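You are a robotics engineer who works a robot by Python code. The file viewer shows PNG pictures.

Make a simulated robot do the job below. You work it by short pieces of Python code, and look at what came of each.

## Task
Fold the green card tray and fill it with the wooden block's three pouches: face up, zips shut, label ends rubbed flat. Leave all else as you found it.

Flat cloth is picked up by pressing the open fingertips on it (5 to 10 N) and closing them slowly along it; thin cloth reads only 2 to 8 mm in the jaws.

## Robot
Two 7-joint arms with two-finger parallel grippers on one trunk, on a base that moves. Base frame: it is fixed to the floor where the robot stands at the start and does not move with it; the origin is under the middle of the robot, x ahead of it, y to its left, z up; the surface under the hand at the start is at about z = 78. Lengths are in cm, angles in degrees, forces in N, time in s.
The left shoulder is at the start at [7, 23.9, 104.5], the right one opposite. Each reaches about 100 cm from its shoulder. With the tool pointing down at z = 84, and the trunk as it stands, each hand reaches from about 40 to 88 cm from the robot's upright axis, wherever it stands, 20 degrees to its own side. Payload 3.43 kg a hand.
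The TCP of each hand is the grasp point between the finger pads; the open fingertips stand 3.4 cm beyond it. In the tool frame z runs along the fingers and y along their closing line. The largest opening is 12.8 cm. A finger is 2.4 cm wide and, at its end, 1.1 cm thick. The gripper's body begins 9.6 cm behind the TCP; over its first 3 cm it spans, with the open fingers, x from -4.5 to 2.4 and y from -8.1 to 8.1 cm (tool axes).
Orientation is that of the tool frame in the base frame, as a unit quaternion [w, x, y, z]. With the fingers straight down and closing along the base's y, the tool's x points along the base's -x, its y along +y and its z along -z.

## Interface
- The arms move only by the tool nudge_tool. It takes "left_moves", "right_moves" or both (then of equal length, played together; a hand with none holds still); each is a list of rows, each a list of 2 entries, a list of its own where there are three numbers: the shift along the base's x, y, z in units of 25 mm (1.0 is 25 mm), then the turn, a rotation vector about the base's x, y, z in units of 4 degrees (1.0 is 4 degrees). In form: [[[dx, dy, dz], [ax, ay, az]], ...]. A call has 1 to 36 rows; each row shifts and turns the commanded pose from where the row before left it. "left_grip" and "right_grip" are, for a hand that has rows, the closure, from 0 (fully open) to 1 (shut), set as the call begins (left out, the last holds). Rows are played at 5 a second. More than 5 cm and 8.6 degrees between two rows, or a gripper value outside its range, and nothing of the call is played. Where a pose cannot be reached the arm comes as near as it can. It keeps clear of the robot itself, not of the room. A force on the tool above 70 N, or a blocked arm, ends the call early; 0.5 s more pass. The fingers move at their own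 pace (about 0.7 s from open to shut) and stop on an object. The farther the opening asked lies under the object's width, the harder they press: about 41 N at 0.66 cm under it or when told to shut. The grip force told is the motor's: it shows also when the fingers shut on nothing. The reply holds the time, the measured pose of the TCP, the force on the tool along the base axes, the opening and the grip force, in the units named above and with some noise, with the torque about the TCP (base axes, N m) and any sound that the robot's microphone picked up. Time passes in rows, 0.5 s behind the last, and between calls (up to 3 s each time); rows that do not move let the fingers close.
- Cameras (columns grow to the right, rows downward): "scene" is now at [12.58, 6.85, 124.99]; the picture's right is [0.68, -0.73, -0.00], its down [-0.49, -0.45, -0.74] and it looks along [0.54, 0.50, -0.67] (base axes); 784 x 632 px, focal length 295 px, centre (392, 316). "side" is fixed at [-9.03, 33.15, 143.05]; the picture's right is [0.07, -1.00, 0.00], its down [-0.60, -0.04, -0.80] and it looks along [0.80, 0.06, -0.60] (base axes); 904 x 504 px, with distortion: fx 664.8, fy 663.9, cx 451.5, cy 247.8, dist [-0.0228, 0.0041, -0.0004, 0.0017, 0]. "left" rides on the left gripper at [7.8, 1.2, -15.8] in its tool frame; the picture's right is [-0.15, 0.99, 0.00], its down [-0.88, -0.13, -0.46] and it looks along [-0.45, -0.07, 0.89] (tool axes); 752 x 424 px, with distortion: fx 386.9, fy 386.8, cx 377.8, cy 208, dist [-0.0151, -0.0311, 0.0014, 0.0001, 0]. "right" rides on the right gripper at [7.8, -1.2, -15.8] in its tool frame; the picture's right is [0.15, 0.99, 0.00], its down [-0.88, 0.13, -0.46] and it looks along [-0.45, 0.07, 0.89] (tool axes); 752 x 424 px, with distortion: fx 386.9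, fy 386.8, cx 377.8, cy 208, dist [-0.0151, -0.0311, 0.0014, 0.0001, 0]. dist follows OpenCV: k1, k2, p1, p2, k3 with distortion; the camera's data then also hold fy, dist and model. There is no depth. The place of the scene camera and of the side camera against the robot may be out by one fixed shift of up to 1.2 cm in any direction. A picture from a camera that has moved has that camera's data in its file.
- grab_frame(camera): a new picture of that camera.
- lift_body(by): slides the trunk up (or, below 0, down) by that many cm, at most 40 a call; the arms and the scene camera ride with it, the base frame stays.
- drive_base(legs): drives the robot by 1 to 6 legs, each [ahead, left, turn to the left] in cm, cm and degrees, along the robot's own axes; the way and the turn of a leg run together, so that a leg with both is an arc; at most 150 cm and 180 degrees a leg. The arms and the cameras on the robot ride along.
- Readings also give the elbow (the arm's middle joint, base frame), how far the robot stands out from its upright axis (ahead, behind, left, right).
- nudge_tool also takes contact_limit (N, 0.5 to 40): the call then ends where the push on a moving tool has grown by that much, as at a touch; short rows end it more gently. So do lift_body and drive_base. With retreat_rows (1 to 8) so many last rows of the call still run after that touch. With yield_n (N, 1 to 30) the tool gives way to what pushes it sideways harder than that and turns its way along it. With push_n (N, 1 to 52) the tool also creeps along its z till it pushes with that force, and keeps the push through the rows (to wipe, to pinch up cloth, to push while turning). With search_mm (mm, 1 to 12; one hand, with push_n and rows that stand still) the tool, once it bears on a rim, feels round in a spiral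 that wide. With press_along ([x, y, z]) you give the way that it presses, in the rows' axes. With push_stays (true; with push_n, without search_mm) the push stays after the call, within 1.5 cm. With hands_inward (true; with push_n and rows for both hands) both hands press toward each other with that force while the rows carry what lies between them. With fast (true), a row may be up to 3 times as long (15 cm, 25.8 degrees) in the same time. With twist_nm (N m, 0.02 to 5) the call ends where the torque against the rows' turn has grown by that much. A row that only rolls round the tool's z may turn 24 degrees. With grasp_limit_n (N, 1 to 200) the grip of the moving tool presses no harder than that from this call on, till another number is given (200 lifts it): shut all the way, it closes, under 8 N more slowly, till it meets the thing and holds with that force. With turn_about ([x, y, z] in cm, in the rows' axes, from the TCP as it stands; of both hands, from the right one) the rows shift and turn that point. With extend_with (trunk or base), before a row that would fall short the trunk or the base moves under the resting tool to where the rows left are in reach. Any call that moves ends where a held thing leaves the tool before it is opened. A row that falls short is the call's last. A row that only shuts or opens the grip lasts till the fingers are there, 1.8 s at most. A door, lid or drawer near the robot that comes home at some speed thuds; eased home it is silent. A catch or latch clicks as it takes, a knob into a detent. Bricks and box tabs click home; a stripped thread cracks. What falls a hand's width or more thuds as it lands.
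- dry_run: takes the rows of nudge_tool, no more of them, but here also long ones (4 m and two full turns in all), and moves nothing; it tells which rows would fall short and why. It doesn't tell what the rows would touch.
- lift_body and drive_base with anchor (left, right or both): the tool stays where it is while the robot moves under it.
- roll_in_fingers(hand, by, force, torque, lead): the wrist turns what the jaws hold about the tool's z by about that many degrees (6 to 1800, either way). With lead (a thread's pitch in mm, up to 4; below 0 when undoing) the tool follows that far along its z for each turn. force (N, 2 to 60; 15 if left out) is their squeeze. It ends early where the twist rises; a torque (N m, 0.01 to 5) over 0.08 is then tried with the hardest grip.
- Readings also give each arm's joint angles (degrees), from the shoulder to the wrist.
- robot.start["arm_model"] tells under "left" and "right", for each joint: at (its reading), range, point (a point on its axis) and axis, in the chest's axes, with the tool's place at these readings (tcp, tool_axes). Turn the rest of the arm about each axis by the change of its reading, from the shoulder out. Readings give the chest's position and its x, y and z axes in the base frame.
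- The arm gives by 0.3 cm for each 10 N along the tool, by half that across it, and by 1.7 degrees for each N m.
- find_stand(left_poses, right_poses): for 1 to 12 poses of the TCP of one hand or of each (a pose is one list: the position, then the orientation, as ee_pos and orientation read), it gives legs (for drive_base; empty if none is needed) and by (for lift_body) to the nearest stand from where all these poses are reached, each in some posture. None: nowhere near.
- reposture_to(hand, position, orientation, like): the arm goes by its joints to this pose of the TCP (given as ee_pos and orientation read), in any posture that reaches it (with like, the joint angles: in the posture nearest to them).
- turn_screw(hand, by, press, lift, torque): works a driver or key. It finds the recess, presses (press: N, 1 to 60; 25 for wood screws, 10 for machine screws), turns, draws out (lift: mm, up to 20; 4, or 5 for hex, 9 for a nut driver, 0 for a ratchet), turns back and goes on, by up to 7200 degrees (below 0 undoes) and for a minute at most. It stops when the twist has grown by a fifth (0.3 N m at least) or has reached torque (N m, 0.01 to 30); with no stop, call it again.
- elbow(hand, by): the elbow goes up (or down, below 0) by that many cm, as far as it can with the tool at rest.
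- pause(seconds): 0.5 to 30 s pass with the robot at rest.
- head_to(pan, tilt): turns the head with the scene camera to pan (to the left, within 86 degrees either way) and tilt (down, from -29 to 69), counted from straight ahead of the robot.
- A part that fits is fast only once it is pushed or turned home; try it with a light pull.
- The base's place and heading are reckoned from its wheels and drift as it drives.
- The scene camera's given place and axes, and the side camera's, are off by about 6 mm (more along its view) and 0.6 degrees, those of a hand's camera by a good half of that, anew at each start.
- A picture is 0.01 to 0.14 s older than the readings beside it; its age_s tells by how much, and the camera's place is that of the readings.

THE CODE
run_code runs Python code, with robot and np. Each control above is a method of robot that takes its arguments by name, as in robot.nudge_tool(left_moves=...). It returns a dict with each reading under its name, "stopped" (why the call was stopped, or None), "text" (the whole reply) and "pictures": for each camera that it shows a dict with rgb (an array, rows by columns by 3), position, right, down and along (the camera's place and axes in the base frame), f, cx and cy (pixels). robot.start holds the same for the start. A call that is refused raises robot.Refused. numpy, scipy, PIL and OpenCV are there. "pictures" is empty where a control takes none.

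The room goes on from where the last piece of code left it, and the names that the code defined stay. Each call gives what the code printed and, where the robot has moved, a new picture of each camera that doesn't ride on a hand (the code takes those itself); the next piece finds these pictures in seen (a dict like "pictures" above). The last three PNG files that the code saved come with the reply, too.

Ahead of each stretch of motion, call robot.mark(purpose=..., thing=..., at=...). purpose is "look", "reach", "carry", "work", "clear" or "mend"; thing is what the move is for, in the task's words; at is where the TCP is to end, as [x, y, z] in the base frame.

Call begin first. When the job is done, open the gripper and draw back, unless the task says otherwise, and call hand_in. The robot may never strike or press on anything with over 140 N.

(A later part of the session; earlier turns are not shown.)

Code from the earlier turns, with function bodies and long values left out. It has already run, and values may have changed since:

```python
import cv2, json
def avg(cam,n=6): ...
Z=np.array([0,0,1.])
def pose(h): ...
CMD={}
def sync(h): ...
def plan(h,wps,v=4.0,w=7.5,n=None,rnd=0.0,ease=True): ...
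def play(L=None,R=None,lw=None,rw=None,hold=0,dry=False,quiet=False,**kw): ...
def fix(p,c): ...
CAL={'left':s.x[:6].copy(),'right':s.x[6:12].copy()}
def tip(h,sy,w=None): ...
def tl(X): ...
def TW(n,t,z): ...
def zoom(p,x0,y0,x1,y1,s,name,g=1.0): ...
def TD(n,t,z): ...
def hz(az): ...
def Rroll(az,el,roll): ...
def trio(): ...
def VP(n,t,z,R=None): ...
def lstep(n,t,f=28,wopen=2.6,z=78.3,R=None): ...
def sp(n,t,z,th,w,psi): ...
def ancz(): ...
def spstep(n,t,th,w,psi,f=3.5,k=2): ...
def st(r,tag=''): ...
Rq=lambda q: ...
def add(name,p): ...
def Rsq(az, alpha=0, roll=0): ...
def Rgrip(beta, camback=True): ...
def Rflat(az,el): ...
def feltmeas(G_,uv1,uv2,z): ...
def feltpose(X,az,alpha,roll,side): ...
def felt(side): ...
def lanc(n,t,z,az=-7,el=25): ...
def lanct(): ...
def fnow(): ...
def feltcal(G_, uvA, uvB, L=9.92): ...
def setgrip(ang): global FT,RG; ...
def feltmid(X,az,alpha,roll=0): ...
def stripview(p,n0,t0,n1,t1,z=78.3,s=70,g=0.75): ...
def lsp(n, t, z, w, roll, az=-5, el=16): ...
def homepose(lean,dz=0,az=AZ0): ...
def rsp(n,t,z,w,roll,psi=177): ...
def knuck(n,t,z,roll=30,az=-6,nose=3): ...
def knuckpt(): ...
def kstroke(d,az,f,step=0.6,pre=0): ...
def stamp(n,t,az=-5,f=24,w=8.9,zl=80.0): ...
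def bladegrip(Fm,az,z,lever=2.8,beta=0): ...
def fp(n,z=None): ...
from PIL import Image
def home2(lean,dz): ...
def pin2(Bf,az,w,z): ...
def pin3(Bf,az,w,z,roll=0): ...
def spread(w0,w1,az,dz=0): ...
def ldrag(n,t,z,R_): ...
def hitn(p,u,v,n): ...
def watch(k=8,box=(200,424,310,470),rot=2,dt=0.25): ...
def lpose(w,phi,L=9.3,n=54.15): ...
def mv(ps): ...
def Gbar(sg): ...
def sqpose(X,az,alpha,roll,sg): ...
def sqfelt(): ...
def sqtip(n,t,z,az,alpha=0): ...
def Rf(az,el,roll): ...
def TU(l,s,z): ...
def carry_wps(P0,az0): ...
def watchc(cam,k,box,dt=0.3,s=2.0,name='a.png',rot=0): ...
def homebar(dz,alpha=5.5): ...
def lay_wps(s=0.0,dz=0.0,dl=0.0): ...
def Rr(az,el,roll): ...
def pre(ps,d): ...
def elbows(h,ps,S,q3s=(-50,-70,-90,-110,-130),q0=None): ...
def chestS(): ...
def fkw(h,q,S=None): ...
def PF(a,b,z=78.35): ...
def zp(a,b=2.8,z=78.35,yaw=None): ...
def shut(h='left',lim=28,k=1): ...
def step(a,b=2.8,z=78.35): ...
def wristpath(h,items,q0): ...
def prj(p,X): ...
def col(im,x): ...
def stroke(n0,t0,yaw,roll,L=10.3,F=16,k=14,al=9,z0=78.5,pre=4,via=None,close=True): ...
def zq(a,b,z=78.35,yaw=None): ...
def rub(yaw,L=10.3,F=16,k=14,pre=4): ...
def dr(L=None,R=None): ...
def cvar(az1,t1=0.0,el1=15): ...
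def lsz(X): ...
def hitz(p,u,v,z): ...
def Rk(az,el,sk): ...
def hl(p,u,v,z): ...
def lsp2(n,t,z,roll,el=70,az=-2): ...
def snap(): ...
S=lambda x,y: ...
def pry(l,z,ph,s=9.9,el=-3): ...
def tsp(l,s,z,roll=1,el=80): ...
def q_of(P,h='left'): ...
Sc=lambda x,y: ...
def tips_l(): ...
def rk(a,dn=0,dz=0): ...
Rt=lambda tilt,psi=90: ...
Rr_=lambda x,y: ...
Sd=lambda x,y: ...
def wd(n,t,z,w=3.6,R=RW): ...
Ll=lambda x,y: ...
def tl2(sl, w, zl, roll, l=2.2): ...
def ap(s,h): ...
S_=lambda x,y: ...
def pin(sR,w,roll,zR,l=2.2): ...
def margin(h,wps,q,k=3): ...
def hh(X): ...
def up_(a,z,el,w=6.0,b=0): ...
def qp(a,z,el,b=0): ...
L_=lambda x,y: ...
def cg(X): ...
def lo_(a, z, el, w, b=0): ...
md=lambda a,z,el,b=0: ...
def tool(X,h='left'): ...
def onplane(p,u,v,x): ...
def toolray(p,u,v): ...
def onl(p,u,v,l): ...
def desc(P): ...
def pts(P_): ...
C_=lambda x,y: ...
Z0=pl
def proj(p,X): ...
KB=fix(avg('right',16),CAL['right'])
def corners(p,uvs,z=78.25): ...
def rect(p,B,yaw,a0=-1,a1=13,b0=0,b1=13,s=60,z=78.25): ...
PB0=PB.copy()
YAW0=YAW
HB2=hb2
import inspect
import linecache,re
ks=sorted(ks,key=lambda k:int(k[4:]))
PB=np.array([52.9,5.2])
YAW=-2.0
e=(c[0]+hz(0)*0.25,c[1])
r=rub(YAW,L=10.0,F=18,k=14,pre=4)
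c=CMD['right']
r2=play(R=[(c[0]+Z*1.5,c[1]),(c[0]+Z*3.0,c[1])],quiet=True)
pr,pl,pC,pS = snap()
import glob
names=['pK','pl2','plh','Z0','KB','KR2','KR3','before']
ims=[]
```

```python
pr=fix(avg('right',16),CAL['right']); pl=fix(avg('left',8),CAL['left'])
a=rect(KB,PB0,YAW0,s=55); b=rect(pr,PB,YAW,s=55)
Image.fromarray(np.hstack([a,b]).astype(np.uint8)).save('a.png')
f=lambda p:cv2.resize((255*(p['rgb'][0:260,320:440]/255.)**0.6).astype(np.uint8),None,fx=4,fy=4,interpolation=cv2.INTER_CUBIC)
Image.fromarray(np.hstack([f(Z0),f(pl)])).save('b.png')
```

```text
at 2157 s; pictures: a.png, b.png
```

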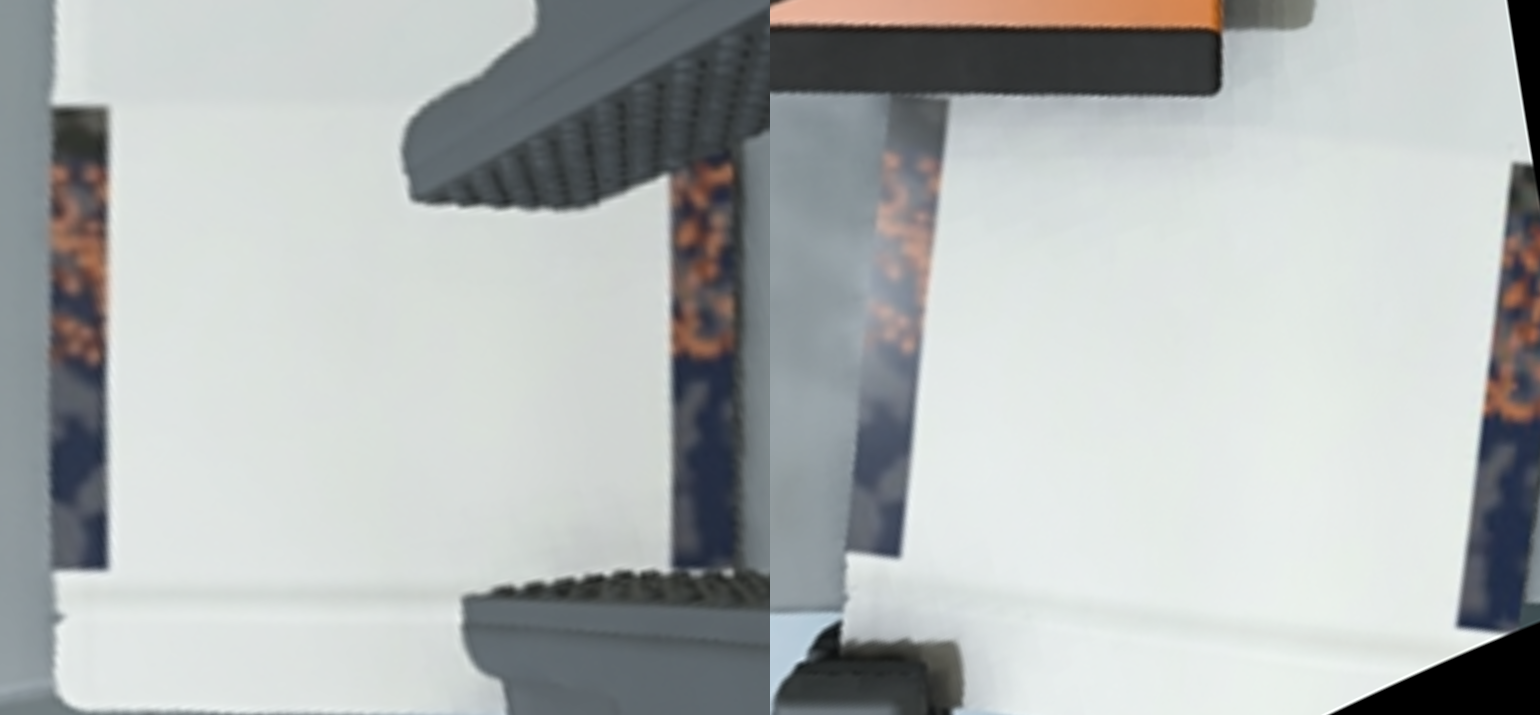

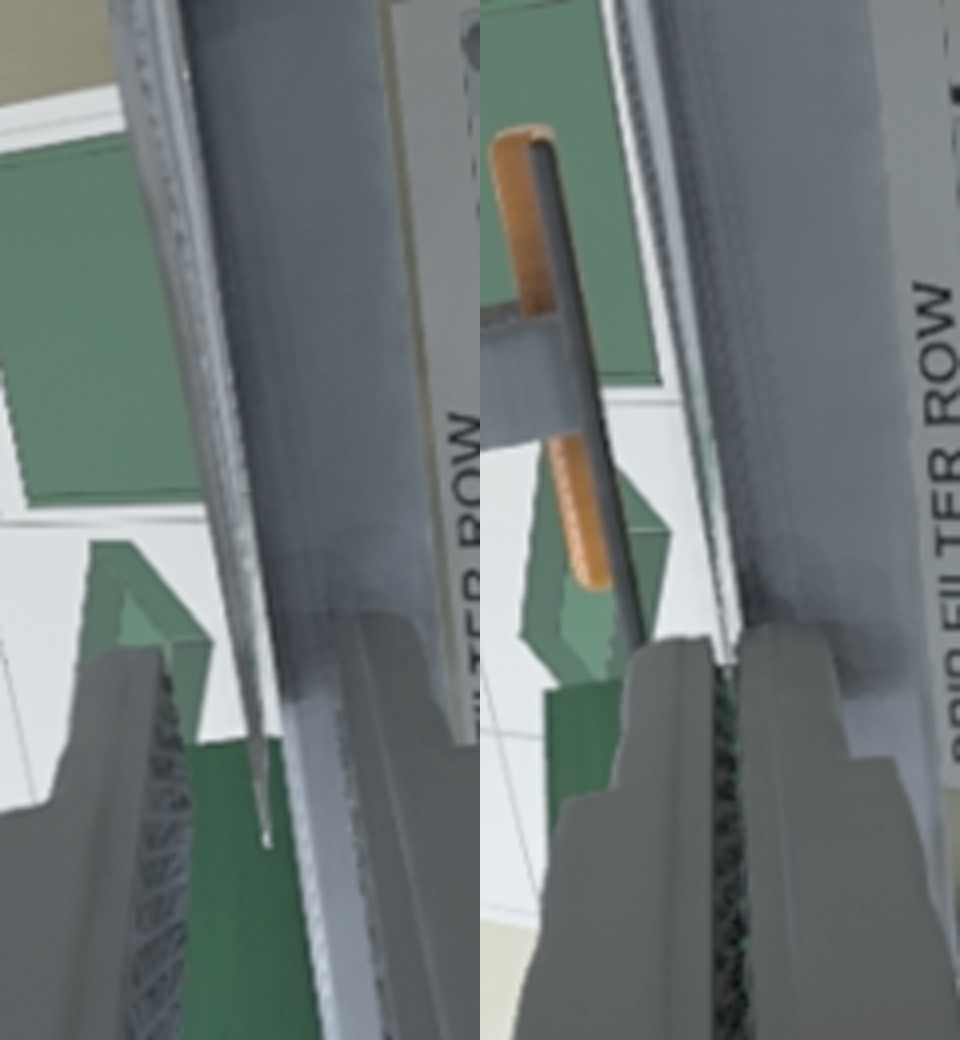

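```python
for u,v in [(728,160),(703,755),(300,665),(345,390),(720,390),(708,662)]:
    print('scene',(u,v),hitz(pC,280+u/8,420+v/8,78.25)[:2]+[.5,.35])
for u,v in [(1262,512),(1276,484),(991,432),(1090,72),(1431,129),(1443,85),(1101,25)]:
    print('right',(u,v),hitz(pr,u/2,v/2,78.25)[:2])
for u,v in [(600,277),(658,369)]:
    print('side',(u,v),hitz(pS,u,v,78.25)[:2]-[.3,.55])
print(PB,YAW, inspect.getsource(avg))
```

```text
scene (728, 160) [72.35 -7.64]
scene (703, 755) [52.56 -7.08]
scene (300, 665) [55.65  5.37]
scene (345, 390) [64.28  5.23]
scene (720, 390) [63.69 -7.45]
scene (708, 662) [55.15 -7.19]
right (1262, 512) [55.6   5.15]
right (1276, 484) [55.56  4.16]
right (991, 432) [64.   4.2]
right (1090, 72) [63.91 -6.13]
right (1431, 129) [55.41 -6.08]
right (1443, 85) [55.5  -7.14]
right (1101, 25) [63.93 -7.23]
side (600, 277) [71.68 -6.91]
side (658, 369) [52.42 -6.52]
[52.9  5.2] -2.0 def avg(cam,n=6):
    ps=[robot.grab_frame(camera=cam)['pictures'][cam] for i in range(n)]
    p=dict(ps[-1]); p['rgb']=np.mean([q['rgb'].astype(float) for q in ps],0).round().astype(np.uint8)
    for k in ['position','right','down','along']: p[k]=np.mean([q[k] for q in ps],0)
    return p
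at 2157 s; pictures: none, as the robot has not moved
```

```python
pr,pl,pC,pS = snap()
Image.fromarray(pr['rgb']).resize((1504,848),Image.LANCZOS).save('a.png')
zoom(pS,500,220,740,410,5,'b.png',0.9)
zoom(pC,280,420,420,540,8,'c.png')
```

```text
at 2157 s; pictures: a.png, b.png, c.png
```

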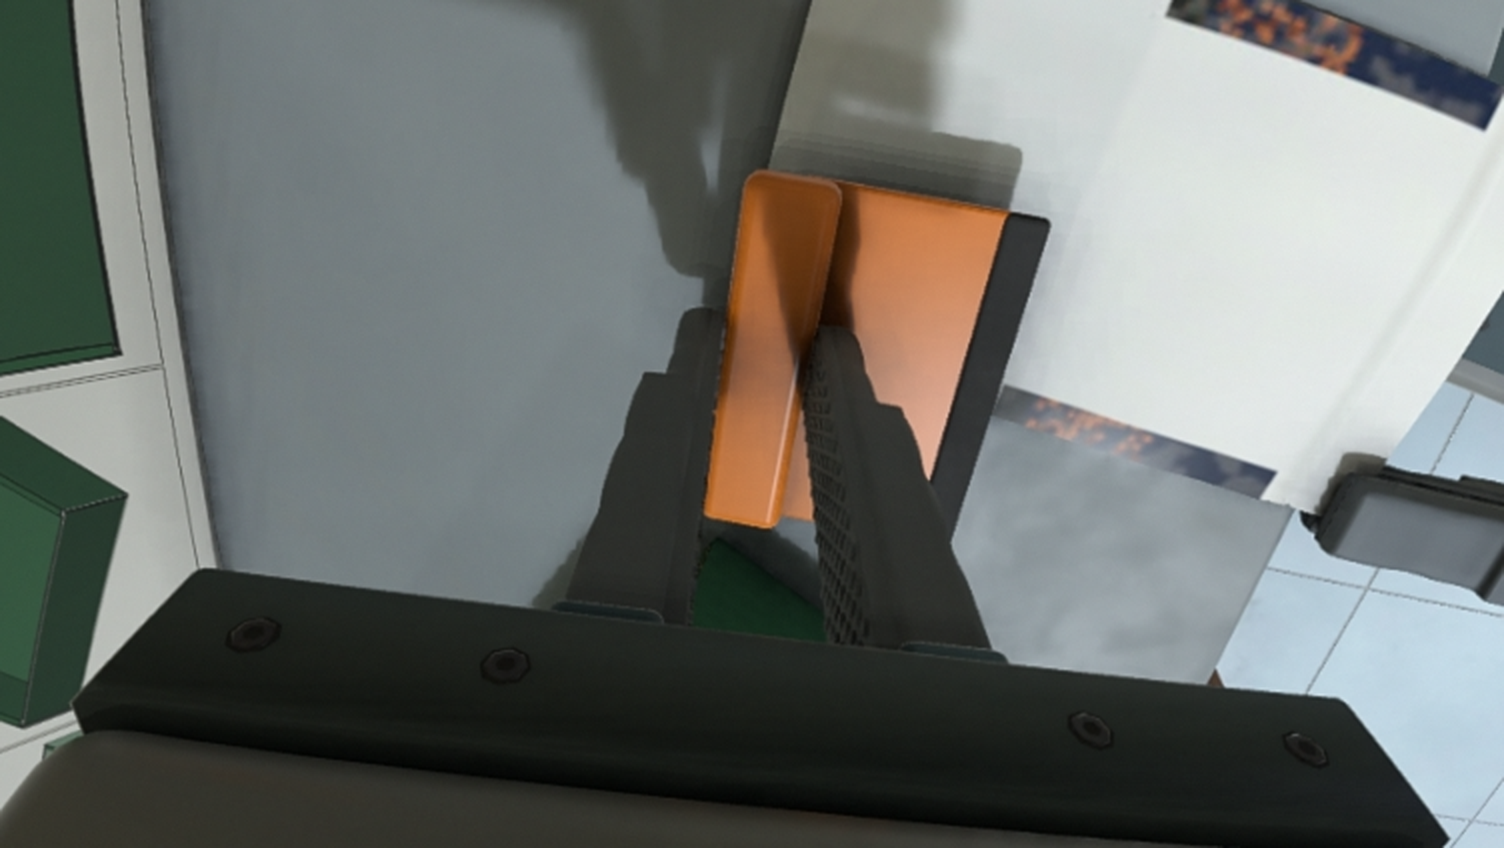

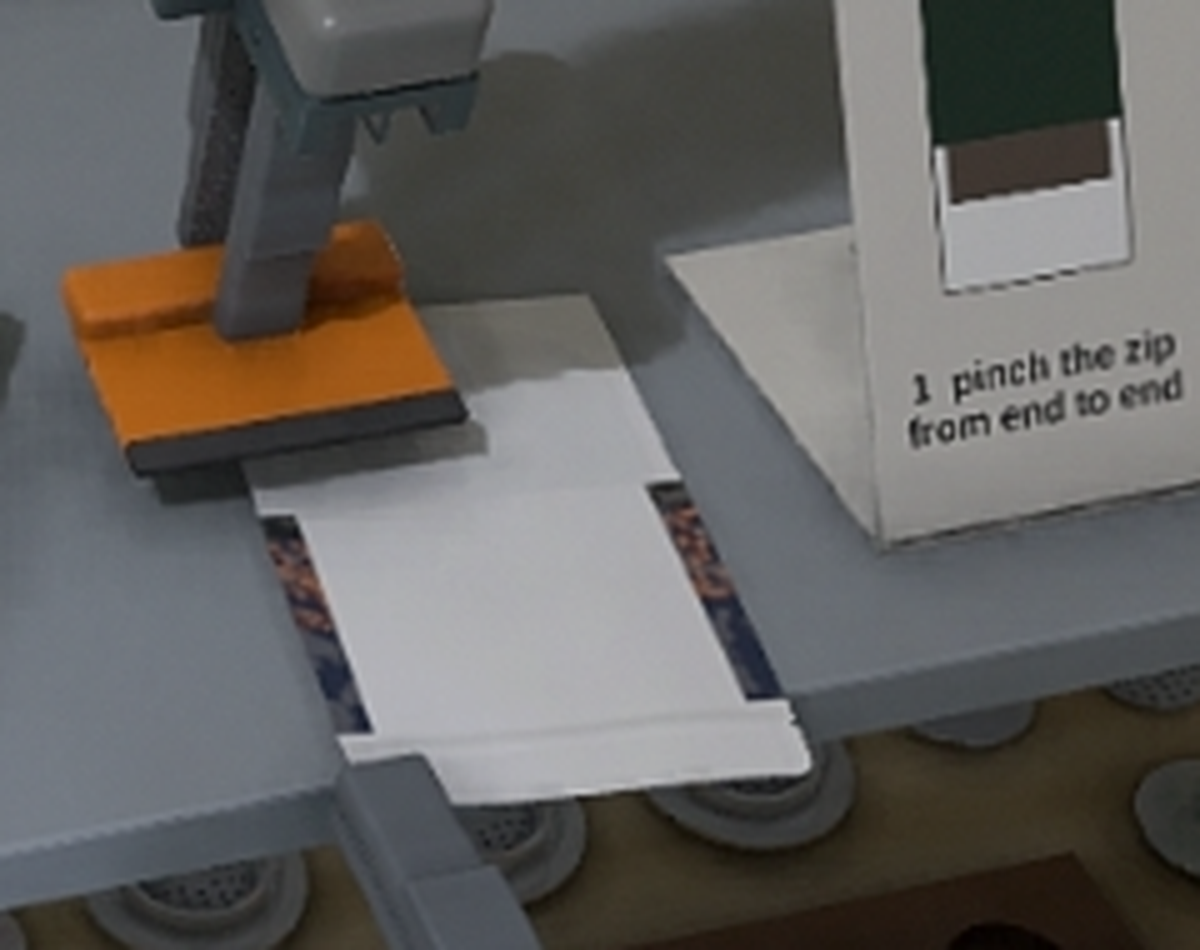

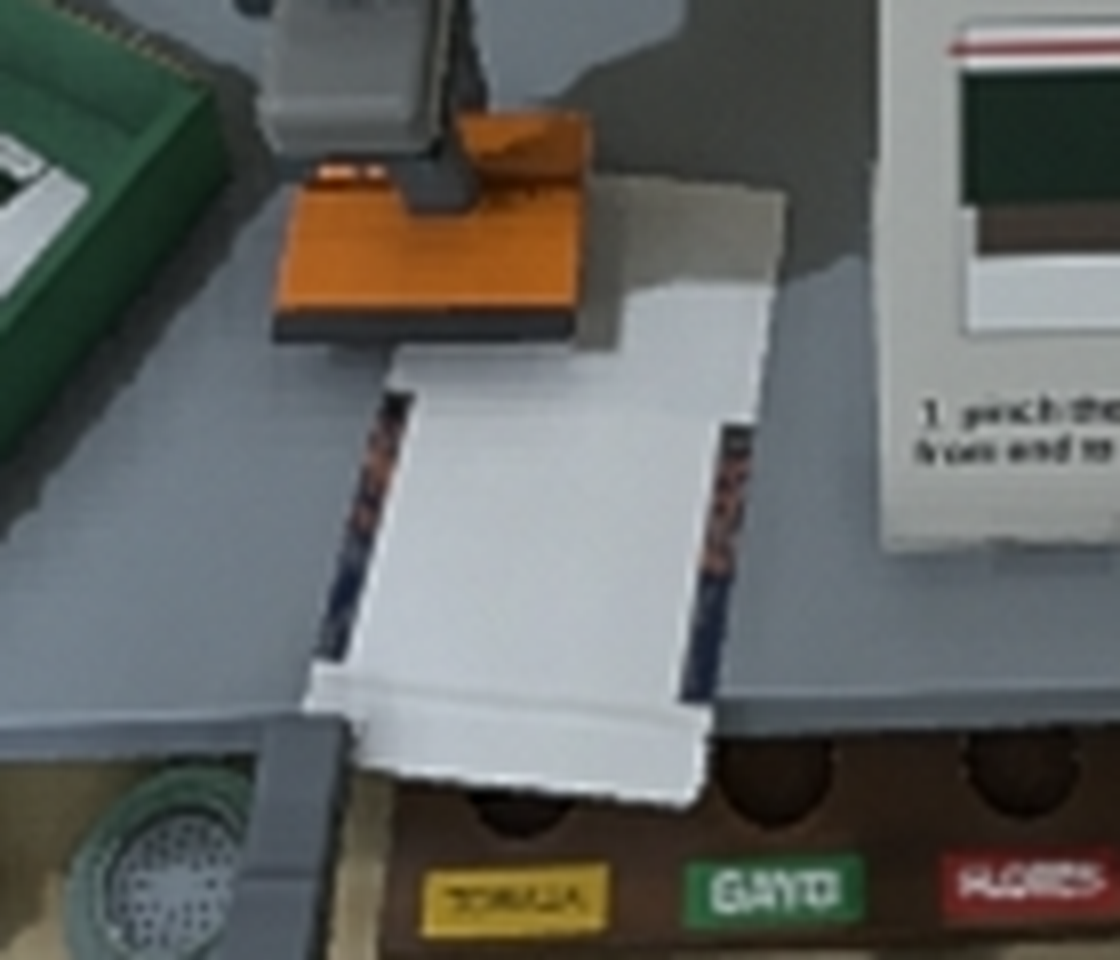

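```python
P=[hitz(pr,u/2,v/2,78.25)[:2] for u,v in [(1259,498),(1277,472),(1005,384),(1166,15),(1486,129)]]
print(np.round(P,2))
y1=np.degrees(np.arctan2(*(P[2]-P[1])[::-1])); y2=np.degrees(np.arctan2(*(P[3]-P[4])[::-1])); print(y1,y2)
YAW=float((y1+y2)/2); u2=np.array([np.cos(np.radians(YAW)),np.sin(np.radians(YAW))]); v2=np.array([u2[1],-u2[0]])
mid=(P[1]+P[4])/2; PB=mid-2.6*u2-6*v2; print(PB,YAW,'centre of zip edge',mid-2.6*u2)
print('scene A',hitz(pC,280+697/8,420+808/8,78.25)[:2]+[.5,.35],tl(PF(12,0)))
g=zp(6.0,1.5); print(tl(g[0]+g[1][:,2]*3.4), 'CMD-real', tl(CMD['left'][0])-tl(pose('left')[0]), tl(CMD['right'][0])-tl(pose('right')[0]))
sync('right')
c=CMD['right']
HW=[(c[0]+Z*2.0+hz(-90)*1.0,c[1]),sqtip(76,-2,85.5,-145,9),sqtip(81.5,-7.5,85,-90,9.5),homebar(2.2,10),homebar(0.9,10)]
print(dr(R=HW))
print(tl(HB2[0]+HB2[1][:,2]*3.4), desc(HB2[1]) if False else '', tl(homebar(0,10)[0]+homebar(0,10)[1][:,2]*3.4))
```

```text
[[55.85  4.71]
 [55.68  3.77]
 [63.97  2.57]
 [62.47 -7.65]
 [54.06 -6.36]]
-8.277384389234303 -8.715952174015978
[53.19  5.03] -8.49666828162514 centre of zip edge [52.3  -0.91]
scene A [51.16 -6.93] [51.41 -6.84 78.35]
[53.78 -1.13 78.35] CMD-real [ 0.22 -0.05  0.04] [0.04 0.45 0.71]
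right hand would fall short: row 5 (row 5: joint 7 at its end (1 is at the shoulder); short by 1.2 cm and 0.0 degrees; another posture of the arm reaches the last pose; with extend_with the robot looks for a place from which the rows are in reach)
[ 88.44 -16.53  78.77]  [ 88.1  -16.75  78.7 ]
at 2157 s; pictures: scene, side
```

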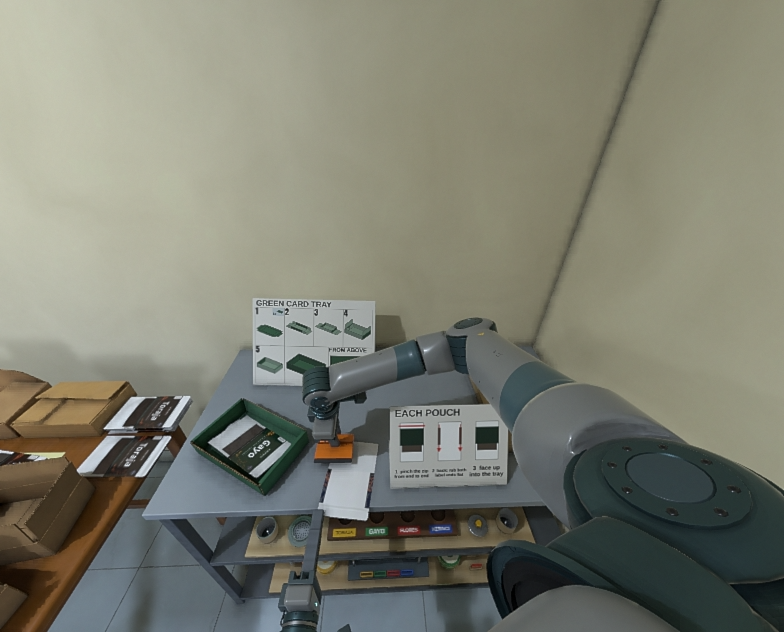

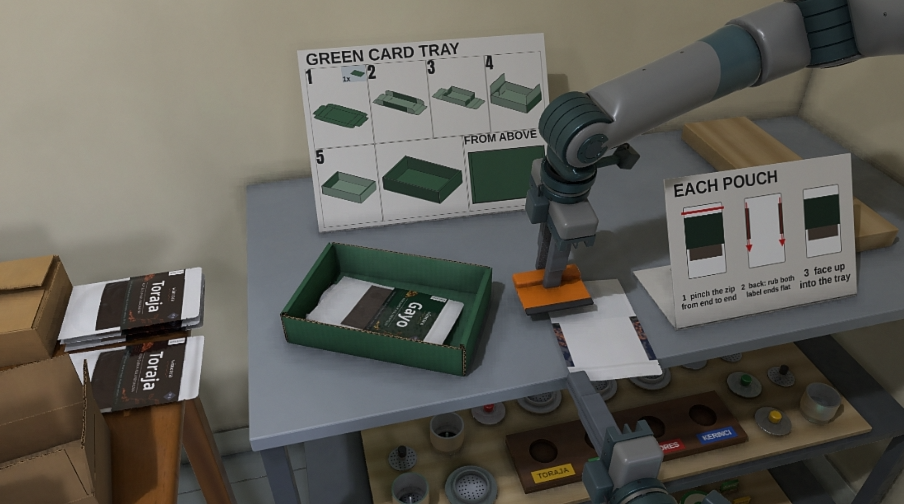

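```python
pA=fix(avg('right',40),CAL['right'])
def strip(p,B,yaw,a0,a1): return rect(p,B,yaw,a0=a0,a1=a1,b0=2.0,b1=11.8,s=50).astype(np.float32)
out=[]
for a0,a1 in [(-0.5,1.7),(10.3,12.5)]:
    A=strip(KB,PB0,YAW0,a0,a1); B_=strip(pA,PB,YAW,a0,a1)
    out+= [A,B_]
def nrm(x):
    l=(x/255)**2.2; m=l[60:440,35:75].reshape(-1,3); lo=np.percentile(m,5,axis=0)
    l=np.clip(l-lo,0,None); sc_=np.percentile(l[60:440,35:75,0],98)
    return (255*np.clip(l/sc_,0,1)**(1/2.2)).astype(np.uint8)
im=np.hstack([nrm(x) for x in out]+[x.astype(np.uint8) for x in out])
Image.fromarray(im).resize((im.shape[1]*2,im.shape[0]*2),Image.LANCZOS).save('a.png')
```

```text
at 2157 s; pictures: a.png
```

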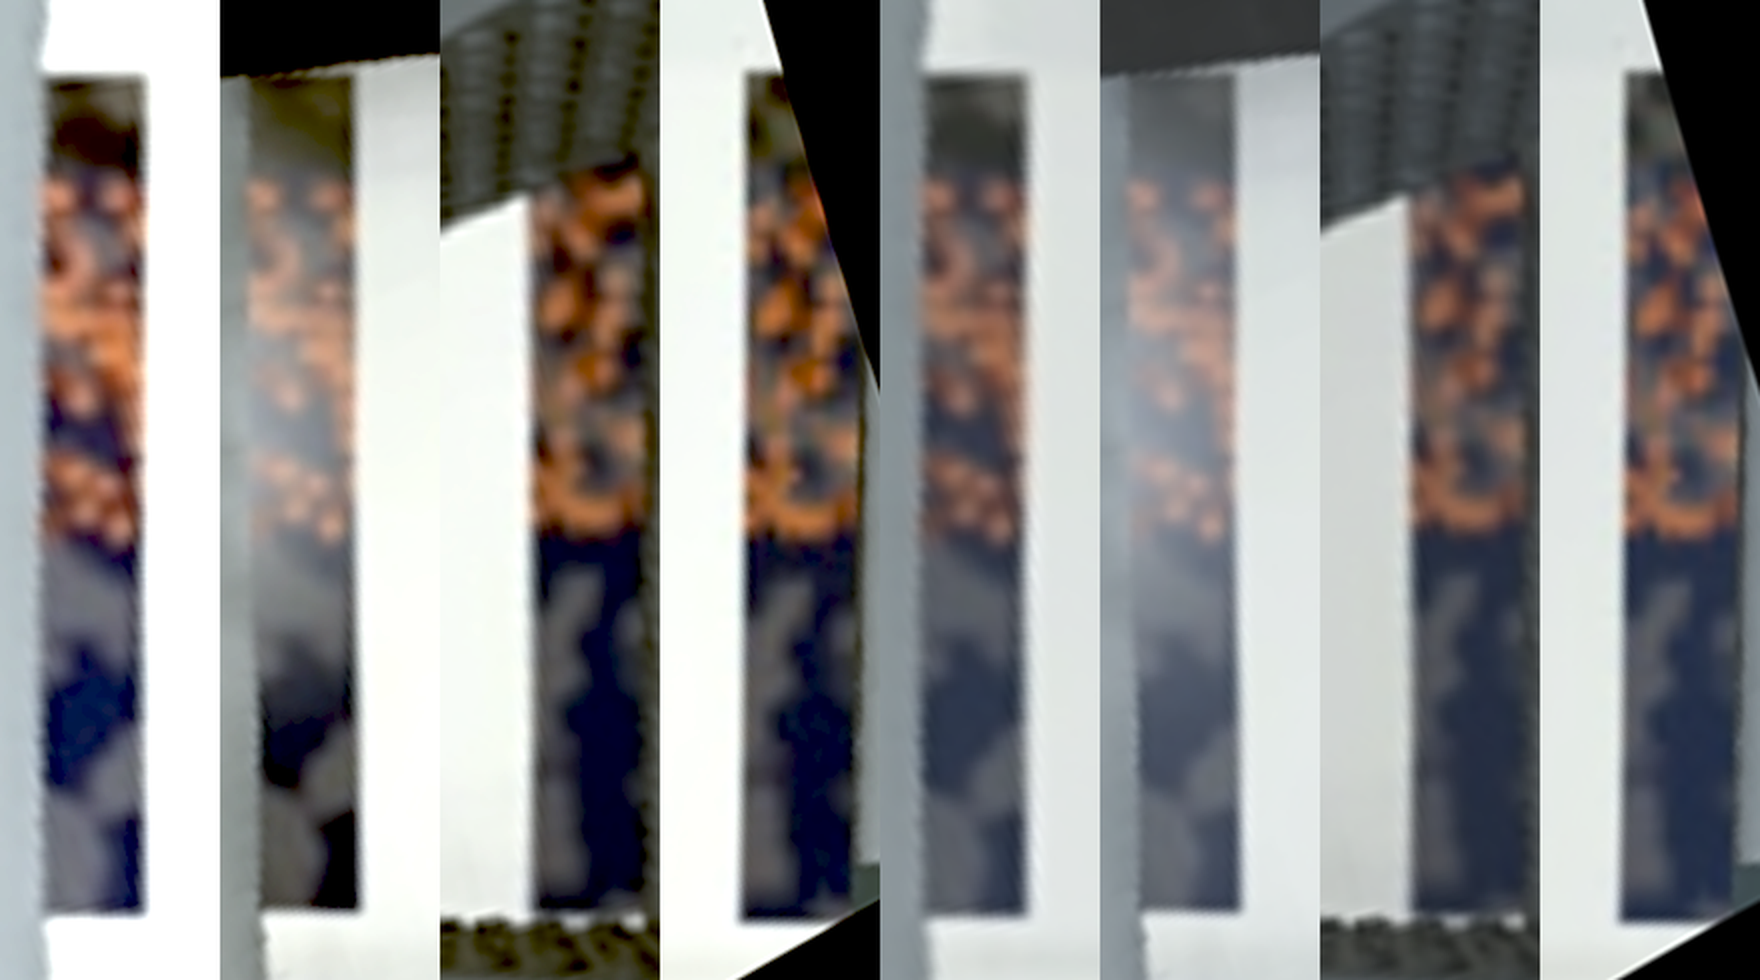

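```python
sync('left'); sync('right'); c=CMD['right']
hov=(HB2[0]+Z*1.2,HB2[1])
print(desc(HB2),desc(homebar(0,6.5)))
HW=[(c[0]+Z*2.2+hz(-60)*1.5,c[1]),sqtip(76,-2,85.5,-145,7),sqtip(81.5,-7.5,85,-90,6.5),(HB2[0]+Z*2.6+hz(120)*0.5,HB2[1]),hov]
Rp=plan('right',HW,v=3.5,w=7.5,rnd=1.0)
g=zp(6.0,1.42,78.3)
Lp=[CMD['left']]*2+plan('left',[g],n=6)
t_=dr(L=Lp,R=Rp); print(len(Rp),t_)
if 'short' not in t_:
    robot.mark(purpose='carry',thing='squeegee, back to its place',at=HB2[0].tolist())
    r=play(L=Lp,R=Rp,lw=1.6,quiet=True); st(r); print(tl(tip('left',0)),sqfelt())
    pr,pl,pC,pS = snap()
    Image.fromarray(pr['rgb']).resize((1128,636),Image.LANCZOS).save('a.png')
    zoom(pl,250,0,500,300,4,'b.png',0.7)
    zoom(pC,280,420,420,540,8,'c.png')
```

```text
[ 88.44 -16.53  78.77] az 0 el 90 rollf -121 [ 88.1  -16.75  78.7 ] az 121 el 83 rollf 0
19 every row is in reach
 2161.7 L w 1.61 g 0.1 F [-0.26  0.19  1.  ] | R F [ 0.25  0.13 -1.3 ] T [ 0.02 -0.01 -0.01] [ 87.78 -15.46  80.08] [ 88.96 -17.43  80.06] None
[53.71 -1.1  78.14] (array([ 87.32, -24.35,  79.4 ]), array([ 91.57, -21.81,  79.38]), array([ 95.82, -19.27,  79.36]))
at 2162 s; pictures: scene, side, a.png, b.png, c.png
```

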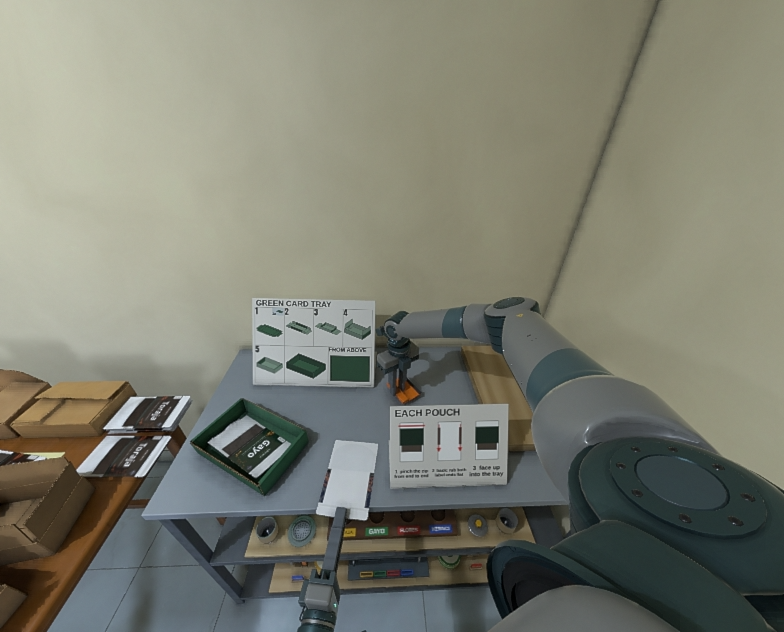

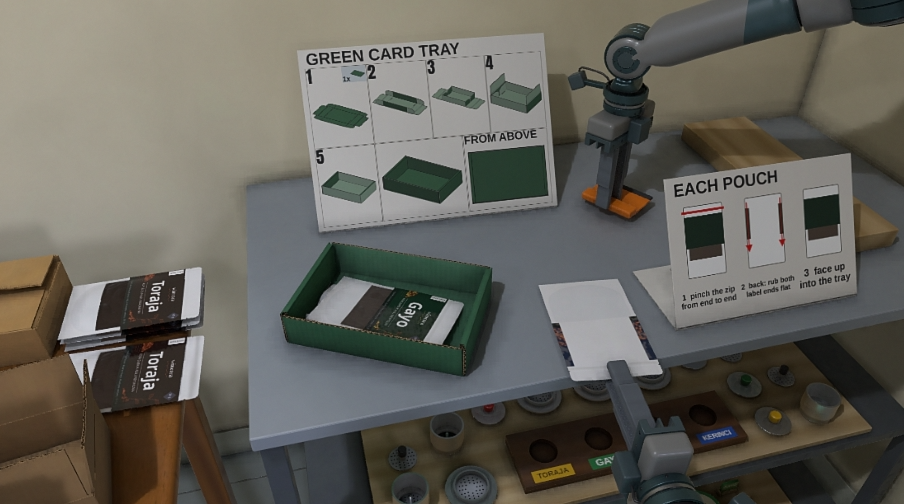

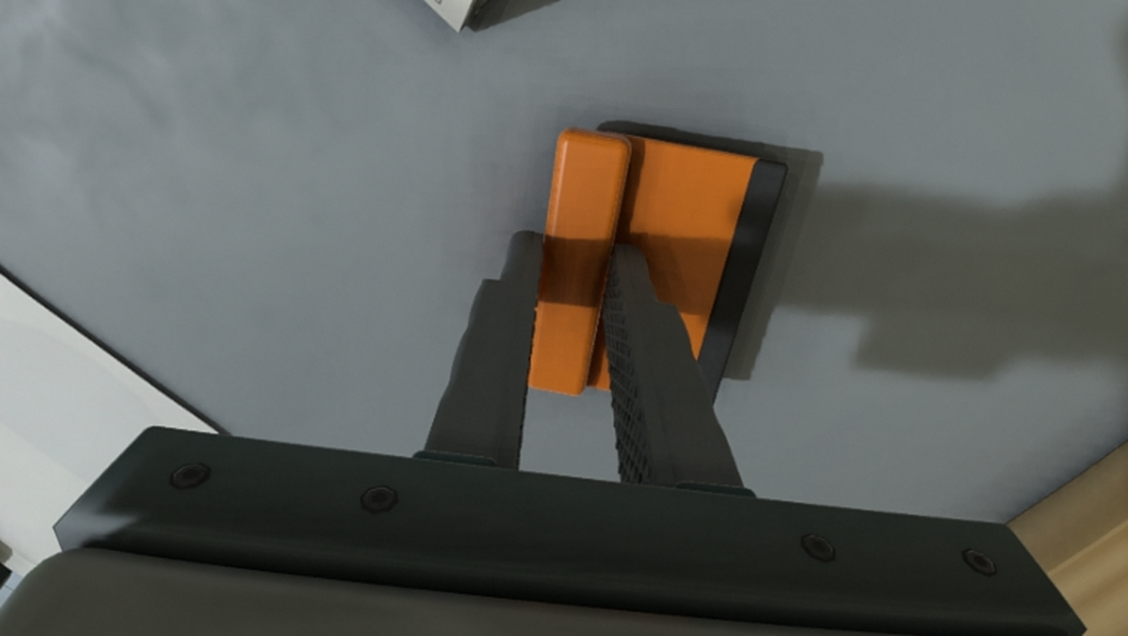

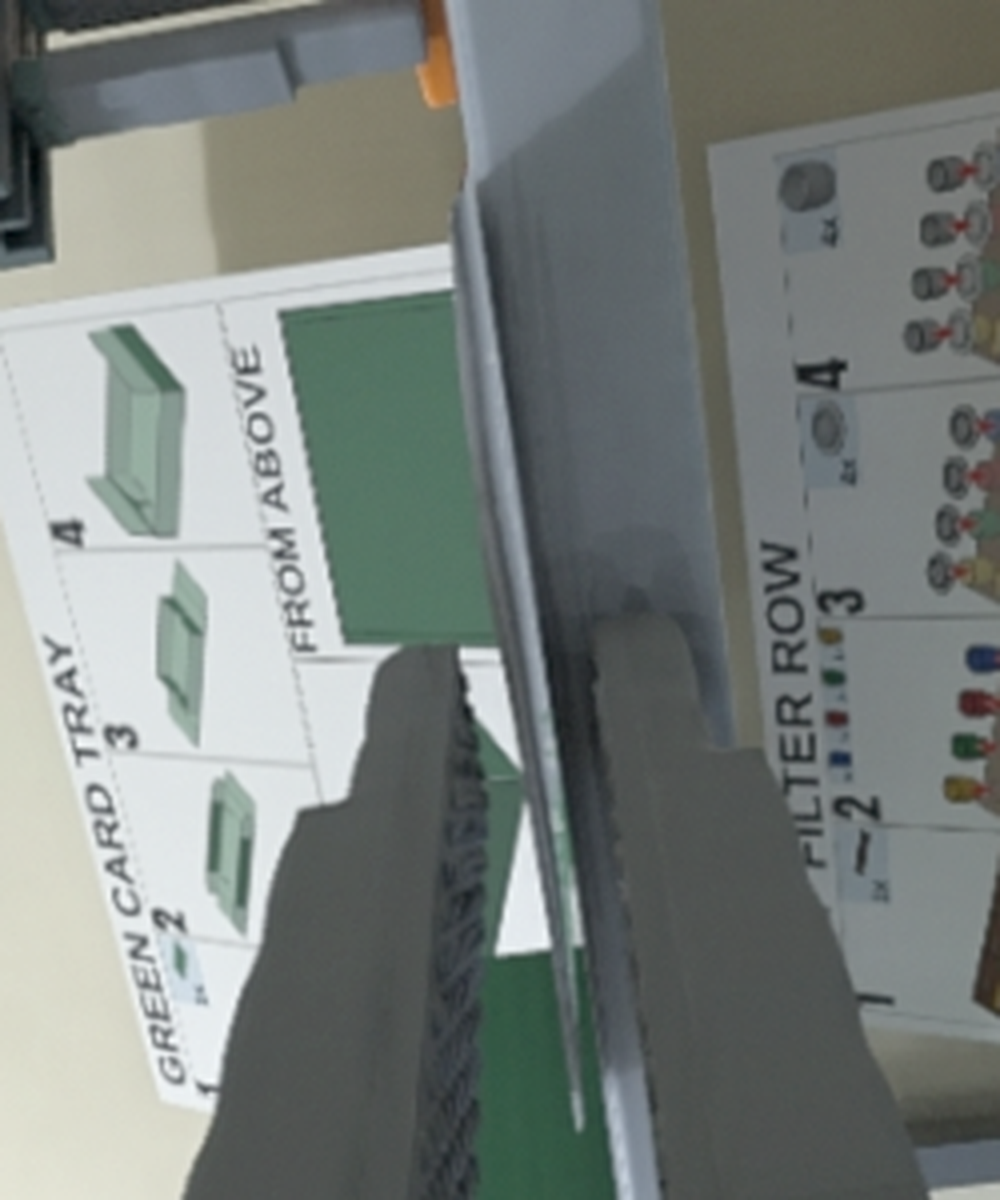

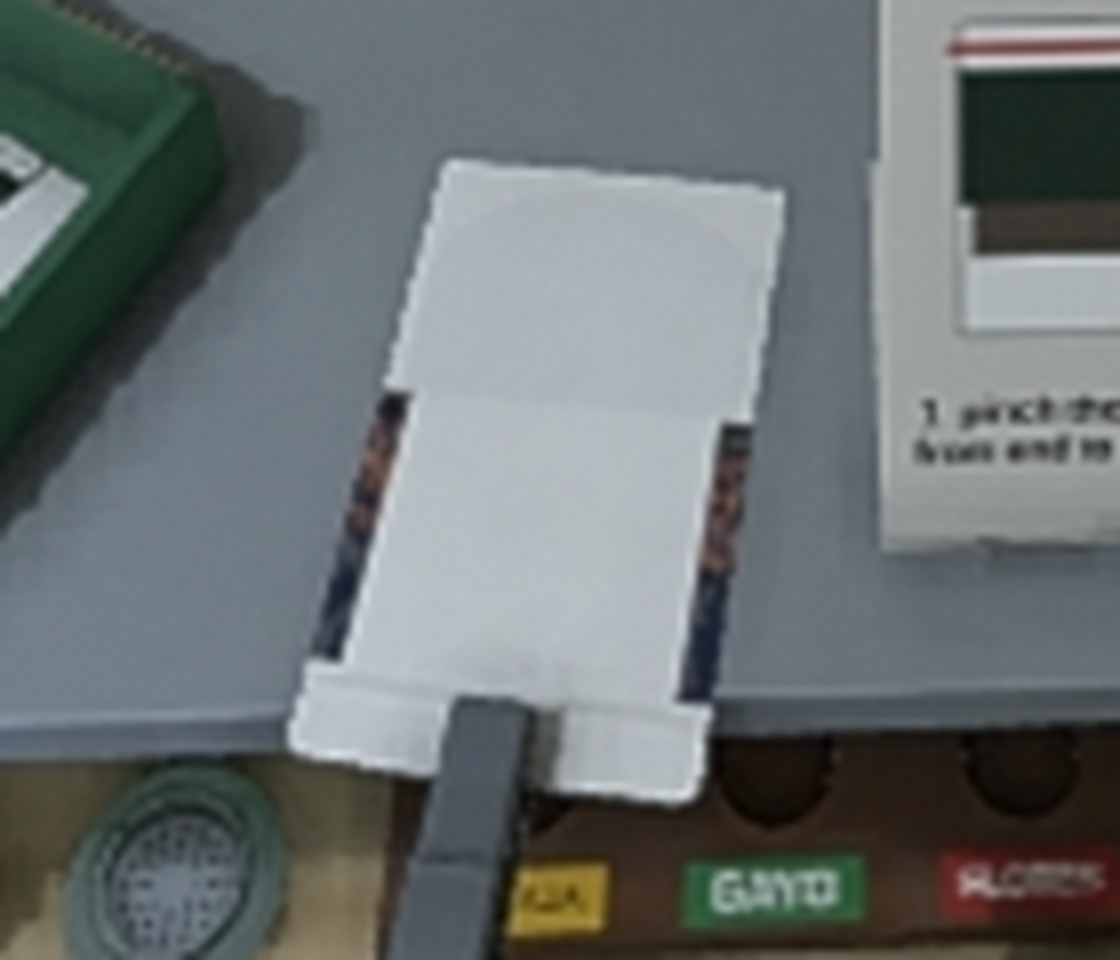

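```python
Z1=fix(avg('left',24),CAL['left']); print(tl(Z1['position']),tl(Z0['position']))
def edgeview(p,n0,n1,t0,t1,z0=77.2,z1=79.4,s=110,sv=220):
    u=np.linspace(0,1,int(abs(t1-t0)*s)); zz=np.arange(z1,z0,-1/sv)
    uu,vv=np.meshgrid(u,zz)
    X_=TW(0,0,0)+np.outer(n0+(n1-n0)*uu.ravel(),hz(0))+np.outer(t0+(t1-t0)*uu.ravel(),hz(90))+np.outer(vv.ravel(),Z)
    uv=proj(p,X_).reshape(uu.shape+(2,)).astype(np.float32)
    im=cv2.remap(p['rgb'],uv[...,0],uv[...,1],cv2.INTER_CUBIC)
    return (255*(im/255.)**0.7).astype(np.uint8)
a_,b_=tl(PF(-1,0)),tl(PF(13,0))
i1=edgeview(Z1,a_[0],b_[0],a_[1],a_[1]-14)
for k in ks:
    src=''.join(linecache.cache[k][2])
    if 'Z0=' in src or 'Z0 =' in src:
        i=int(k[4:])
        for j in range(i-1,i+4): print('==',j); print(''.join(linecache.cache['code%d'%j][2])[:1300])
i0=edgeview(Z0,a_[0]-0.8,a_[0]-0.8,a_[1]+2,a_[1]-12)
Image.fromarray(np.vstack([i0,i1])).save('a.png')
```

```text
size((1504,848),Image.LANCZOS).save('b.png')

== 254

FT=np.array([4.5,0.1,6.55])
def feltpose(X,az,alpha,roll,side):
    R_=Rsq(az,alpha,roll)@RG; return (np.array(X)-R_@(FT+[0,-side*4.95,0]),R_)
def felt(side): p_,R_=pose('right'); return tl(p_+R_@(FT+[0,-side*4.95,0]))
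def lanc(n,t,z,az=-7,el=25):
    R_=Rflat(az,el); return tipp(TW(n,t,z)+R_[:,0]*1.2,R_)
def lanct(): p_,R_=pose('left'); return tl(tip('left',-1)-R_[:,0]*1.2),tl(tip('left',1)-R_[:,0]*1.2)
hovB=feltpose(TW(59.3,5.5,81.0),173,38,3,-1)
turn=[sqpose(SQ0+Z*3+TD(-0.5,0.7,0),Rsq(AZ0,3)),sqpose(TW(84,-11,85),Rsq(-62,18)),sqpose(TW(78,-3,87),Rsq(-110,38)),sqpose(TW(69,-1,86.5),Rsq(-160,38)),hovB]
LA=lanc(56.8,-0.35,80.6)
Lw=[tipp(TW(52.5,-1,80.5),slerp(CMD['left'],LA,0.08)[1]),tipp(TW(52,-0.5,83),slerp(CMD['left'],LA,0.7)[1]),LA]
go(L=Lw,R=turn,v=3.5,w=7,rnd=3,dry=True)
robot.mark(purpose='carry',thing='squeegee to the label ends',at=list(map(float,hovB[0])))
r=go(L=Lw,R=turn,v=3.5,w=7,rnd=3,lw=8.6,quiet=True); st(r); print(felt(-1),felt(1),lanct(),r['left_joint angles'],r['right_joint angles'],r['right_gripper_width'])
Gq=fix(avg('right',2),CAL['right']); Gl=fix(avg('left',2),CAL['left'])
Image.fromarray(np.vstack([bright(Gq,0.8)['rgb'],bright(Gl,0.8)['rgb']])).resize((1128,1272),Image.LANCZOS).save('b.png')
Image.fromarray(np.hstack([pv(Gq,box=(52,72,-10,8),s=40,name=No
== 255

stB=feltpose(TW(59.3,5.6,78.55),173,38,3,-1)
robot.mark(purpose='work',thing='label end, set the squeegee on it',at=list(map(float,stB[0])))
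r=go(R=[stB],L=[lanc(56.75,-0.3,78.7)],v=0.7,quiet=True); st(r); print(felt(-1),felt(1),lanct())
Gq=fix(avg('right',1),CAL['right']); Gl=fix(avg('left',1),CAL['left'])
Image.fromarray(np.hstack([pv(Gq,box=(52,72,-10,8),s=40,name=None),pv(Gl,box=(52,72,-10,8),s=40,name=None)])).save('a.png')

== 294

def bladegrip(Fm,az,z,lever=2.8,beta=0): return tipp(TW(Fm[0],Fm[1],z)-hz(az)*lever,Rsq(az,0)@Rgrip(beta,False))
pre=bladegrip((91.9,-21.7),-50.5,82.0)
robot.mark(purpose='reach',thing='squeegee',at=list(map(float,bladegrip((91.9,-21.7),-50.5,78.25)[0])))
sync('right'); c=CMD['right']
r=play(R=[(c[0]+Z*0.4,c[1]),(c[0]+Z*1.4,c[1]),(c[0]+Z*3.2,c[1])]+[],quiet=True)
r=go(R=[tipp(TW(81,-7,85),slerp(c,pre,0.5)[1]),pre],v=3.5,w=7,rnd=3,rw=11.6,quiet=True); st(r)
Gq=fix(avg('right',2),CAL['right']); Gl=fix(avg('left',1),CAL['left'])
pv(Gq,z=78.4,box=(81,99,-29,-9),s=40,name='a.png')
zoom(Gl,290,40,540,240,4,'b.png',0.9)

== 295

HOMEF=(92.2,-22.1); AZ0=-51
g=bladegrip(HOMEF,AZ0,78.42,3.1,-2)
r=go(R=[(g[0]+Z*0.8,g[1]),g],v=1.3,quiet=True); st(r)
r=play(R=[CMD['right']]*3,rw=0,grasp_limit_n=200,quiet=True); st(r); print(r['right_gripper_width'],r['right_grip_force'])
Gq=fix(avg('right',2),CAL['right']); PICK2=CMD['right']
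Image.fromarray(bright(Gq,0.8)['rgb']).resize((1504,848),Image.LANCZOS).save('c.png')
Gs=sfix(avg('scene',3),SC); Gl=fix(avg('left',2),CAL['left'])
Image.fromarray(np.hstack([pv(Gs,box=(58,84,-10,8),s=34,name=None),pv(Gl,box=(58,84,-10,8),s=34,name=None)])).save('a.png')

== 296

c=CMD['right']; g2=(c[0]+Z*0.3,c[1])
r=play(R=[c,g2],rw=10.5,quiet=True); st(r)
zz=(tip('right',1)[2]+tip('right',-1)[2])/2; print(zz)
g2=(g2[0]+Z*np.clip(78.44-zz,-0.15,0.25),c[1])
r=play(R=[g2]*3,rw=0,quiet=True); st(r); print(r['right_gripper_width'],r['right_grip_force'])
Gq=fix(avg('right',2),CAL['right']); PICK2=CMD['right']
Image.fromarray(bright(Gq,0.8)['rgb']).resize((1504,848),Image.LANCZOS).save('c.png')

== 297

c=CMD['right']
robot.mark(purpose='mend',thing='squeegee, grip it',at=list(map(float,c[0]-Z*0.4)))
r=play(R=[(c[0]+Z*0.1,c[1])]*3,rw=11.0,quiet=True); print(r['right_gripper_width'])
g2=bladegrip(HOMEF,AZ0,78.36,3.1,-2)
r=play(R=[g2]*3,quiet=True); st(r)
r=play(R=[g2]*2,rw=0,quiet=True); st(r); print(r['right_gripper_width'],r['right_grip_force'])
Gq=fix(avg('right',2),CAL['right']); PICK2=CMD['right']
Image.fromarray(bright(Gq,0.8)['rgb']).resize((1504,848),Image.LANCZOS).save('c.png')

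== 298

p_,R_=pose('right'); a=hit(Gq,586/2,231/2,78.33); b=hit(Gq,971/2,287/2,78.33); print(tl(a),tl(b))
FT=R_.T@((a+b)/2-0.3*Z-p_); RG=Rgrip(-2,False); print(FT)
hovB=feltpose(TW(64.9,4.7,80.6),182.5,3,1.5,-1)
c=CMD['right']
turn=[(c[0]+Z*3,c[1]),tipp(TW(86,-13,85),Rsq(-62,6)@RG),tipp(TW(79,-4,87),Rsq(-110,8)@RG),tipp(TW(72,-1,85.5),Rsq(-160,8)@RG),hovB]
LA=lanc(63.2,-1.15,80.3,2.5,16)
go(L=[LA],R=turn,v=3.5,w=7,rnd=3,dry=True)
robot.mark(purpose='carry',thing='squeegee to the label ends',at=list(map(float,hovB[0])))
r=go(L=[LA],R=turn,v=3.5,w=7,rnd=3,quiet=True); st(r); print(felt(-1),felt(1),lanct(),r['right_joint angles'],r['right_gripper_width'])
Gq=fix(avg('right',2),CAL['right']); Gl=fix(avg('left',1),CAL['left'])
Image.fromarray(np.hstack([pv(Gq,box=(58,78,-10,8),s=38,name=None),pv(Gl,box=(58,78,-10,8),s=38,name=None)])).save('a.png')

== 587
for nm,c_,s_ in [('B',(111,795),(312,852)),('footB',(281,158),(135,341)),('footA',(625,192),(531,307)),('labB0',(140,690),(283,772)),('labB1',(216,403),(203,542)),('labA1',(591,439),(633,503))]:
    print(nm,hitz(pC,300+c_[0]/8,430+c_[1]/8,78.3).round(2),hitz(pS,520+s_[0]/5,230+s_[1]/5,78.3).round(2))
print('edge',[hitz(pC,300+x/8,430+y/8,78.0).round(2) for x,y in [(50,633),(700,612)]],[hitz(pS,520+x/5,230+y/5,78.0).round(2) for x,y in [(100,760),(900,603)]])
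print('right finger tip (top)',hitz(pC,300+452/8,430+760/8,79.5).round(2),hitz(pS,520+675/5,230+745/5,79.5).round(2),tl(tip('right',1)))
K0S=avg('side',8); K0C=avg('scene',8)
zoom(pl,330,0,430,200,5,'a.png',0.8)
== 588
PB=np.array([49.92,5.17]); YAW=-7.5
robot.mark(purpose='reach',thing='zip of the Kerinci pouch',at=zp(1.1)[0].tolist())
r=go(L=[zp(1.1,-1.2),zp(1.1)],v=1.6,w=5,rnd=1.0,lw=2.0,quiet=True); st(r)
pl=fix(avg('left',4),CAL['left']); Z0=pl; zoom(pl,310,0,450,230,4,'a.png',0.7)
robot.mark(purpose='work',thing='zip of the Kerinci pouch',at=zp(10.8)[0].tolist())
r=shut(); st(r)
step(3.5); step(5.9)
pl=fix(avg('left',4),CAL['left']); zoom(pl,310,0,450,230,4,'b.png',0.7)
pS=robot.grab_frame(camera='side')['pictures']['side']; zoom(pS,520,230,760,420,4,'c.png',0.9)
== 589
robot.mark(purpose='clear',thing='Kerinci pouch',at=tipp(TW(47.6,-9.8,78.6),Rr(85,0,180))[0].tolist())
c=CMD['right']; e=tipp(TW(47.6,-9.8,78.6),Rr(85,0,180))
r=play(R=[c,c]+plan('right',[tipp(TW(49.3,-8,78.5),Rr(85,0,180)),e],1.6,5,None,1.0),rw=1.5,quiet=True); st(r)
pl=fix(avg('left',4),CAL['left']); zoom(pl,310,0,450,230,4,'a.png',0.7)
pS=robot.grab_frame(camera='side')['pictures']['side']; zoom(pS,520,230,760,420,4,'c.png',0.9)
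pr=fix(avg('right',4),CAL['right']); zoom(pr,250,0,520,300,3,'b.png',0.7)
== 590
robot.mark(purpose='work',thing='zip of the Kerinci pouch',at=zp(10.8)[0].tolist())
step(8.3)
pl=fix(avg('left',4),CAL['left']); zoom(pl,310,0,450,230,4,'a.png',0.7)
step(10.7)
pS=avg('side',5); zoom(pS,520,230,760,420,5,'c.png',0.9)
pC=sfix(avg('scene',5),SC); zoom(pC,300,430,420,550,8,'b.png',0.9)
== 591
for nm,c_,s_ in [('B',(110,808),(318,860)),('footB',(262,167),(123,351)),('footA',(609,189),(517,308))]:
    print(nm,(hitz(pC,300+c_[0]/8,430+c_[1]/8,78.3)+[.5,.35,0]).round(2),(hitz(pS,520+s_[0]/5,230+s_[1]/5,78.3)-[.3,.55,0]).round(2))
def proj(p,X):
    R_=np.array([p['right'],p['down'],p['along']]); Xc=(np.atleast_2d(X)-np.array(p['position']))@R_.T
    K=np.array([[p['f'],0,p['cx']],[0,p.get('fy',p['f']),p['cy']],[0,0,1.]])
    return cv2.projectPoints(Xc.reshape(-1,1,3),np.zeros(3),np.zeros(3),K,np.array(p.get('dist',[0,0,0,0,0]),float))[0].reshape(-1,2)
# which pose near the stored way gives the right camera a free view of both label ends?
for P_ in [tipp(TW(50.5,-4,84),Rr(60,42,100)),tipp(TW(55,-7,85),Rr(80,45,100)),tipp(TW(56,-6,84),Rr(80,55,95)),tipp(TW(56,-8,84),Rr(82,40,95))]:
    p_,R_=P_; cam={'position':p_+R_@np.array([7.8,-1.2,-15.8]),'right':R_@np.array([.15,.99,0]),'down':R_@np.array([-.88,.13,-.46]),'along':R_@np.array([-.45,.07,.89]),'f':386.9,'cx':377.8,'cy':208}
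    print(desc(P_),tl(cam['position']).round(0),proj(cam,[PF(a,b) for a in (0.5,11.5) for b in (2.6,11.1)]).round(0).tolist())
at 2162 s; pictures: a.png
```

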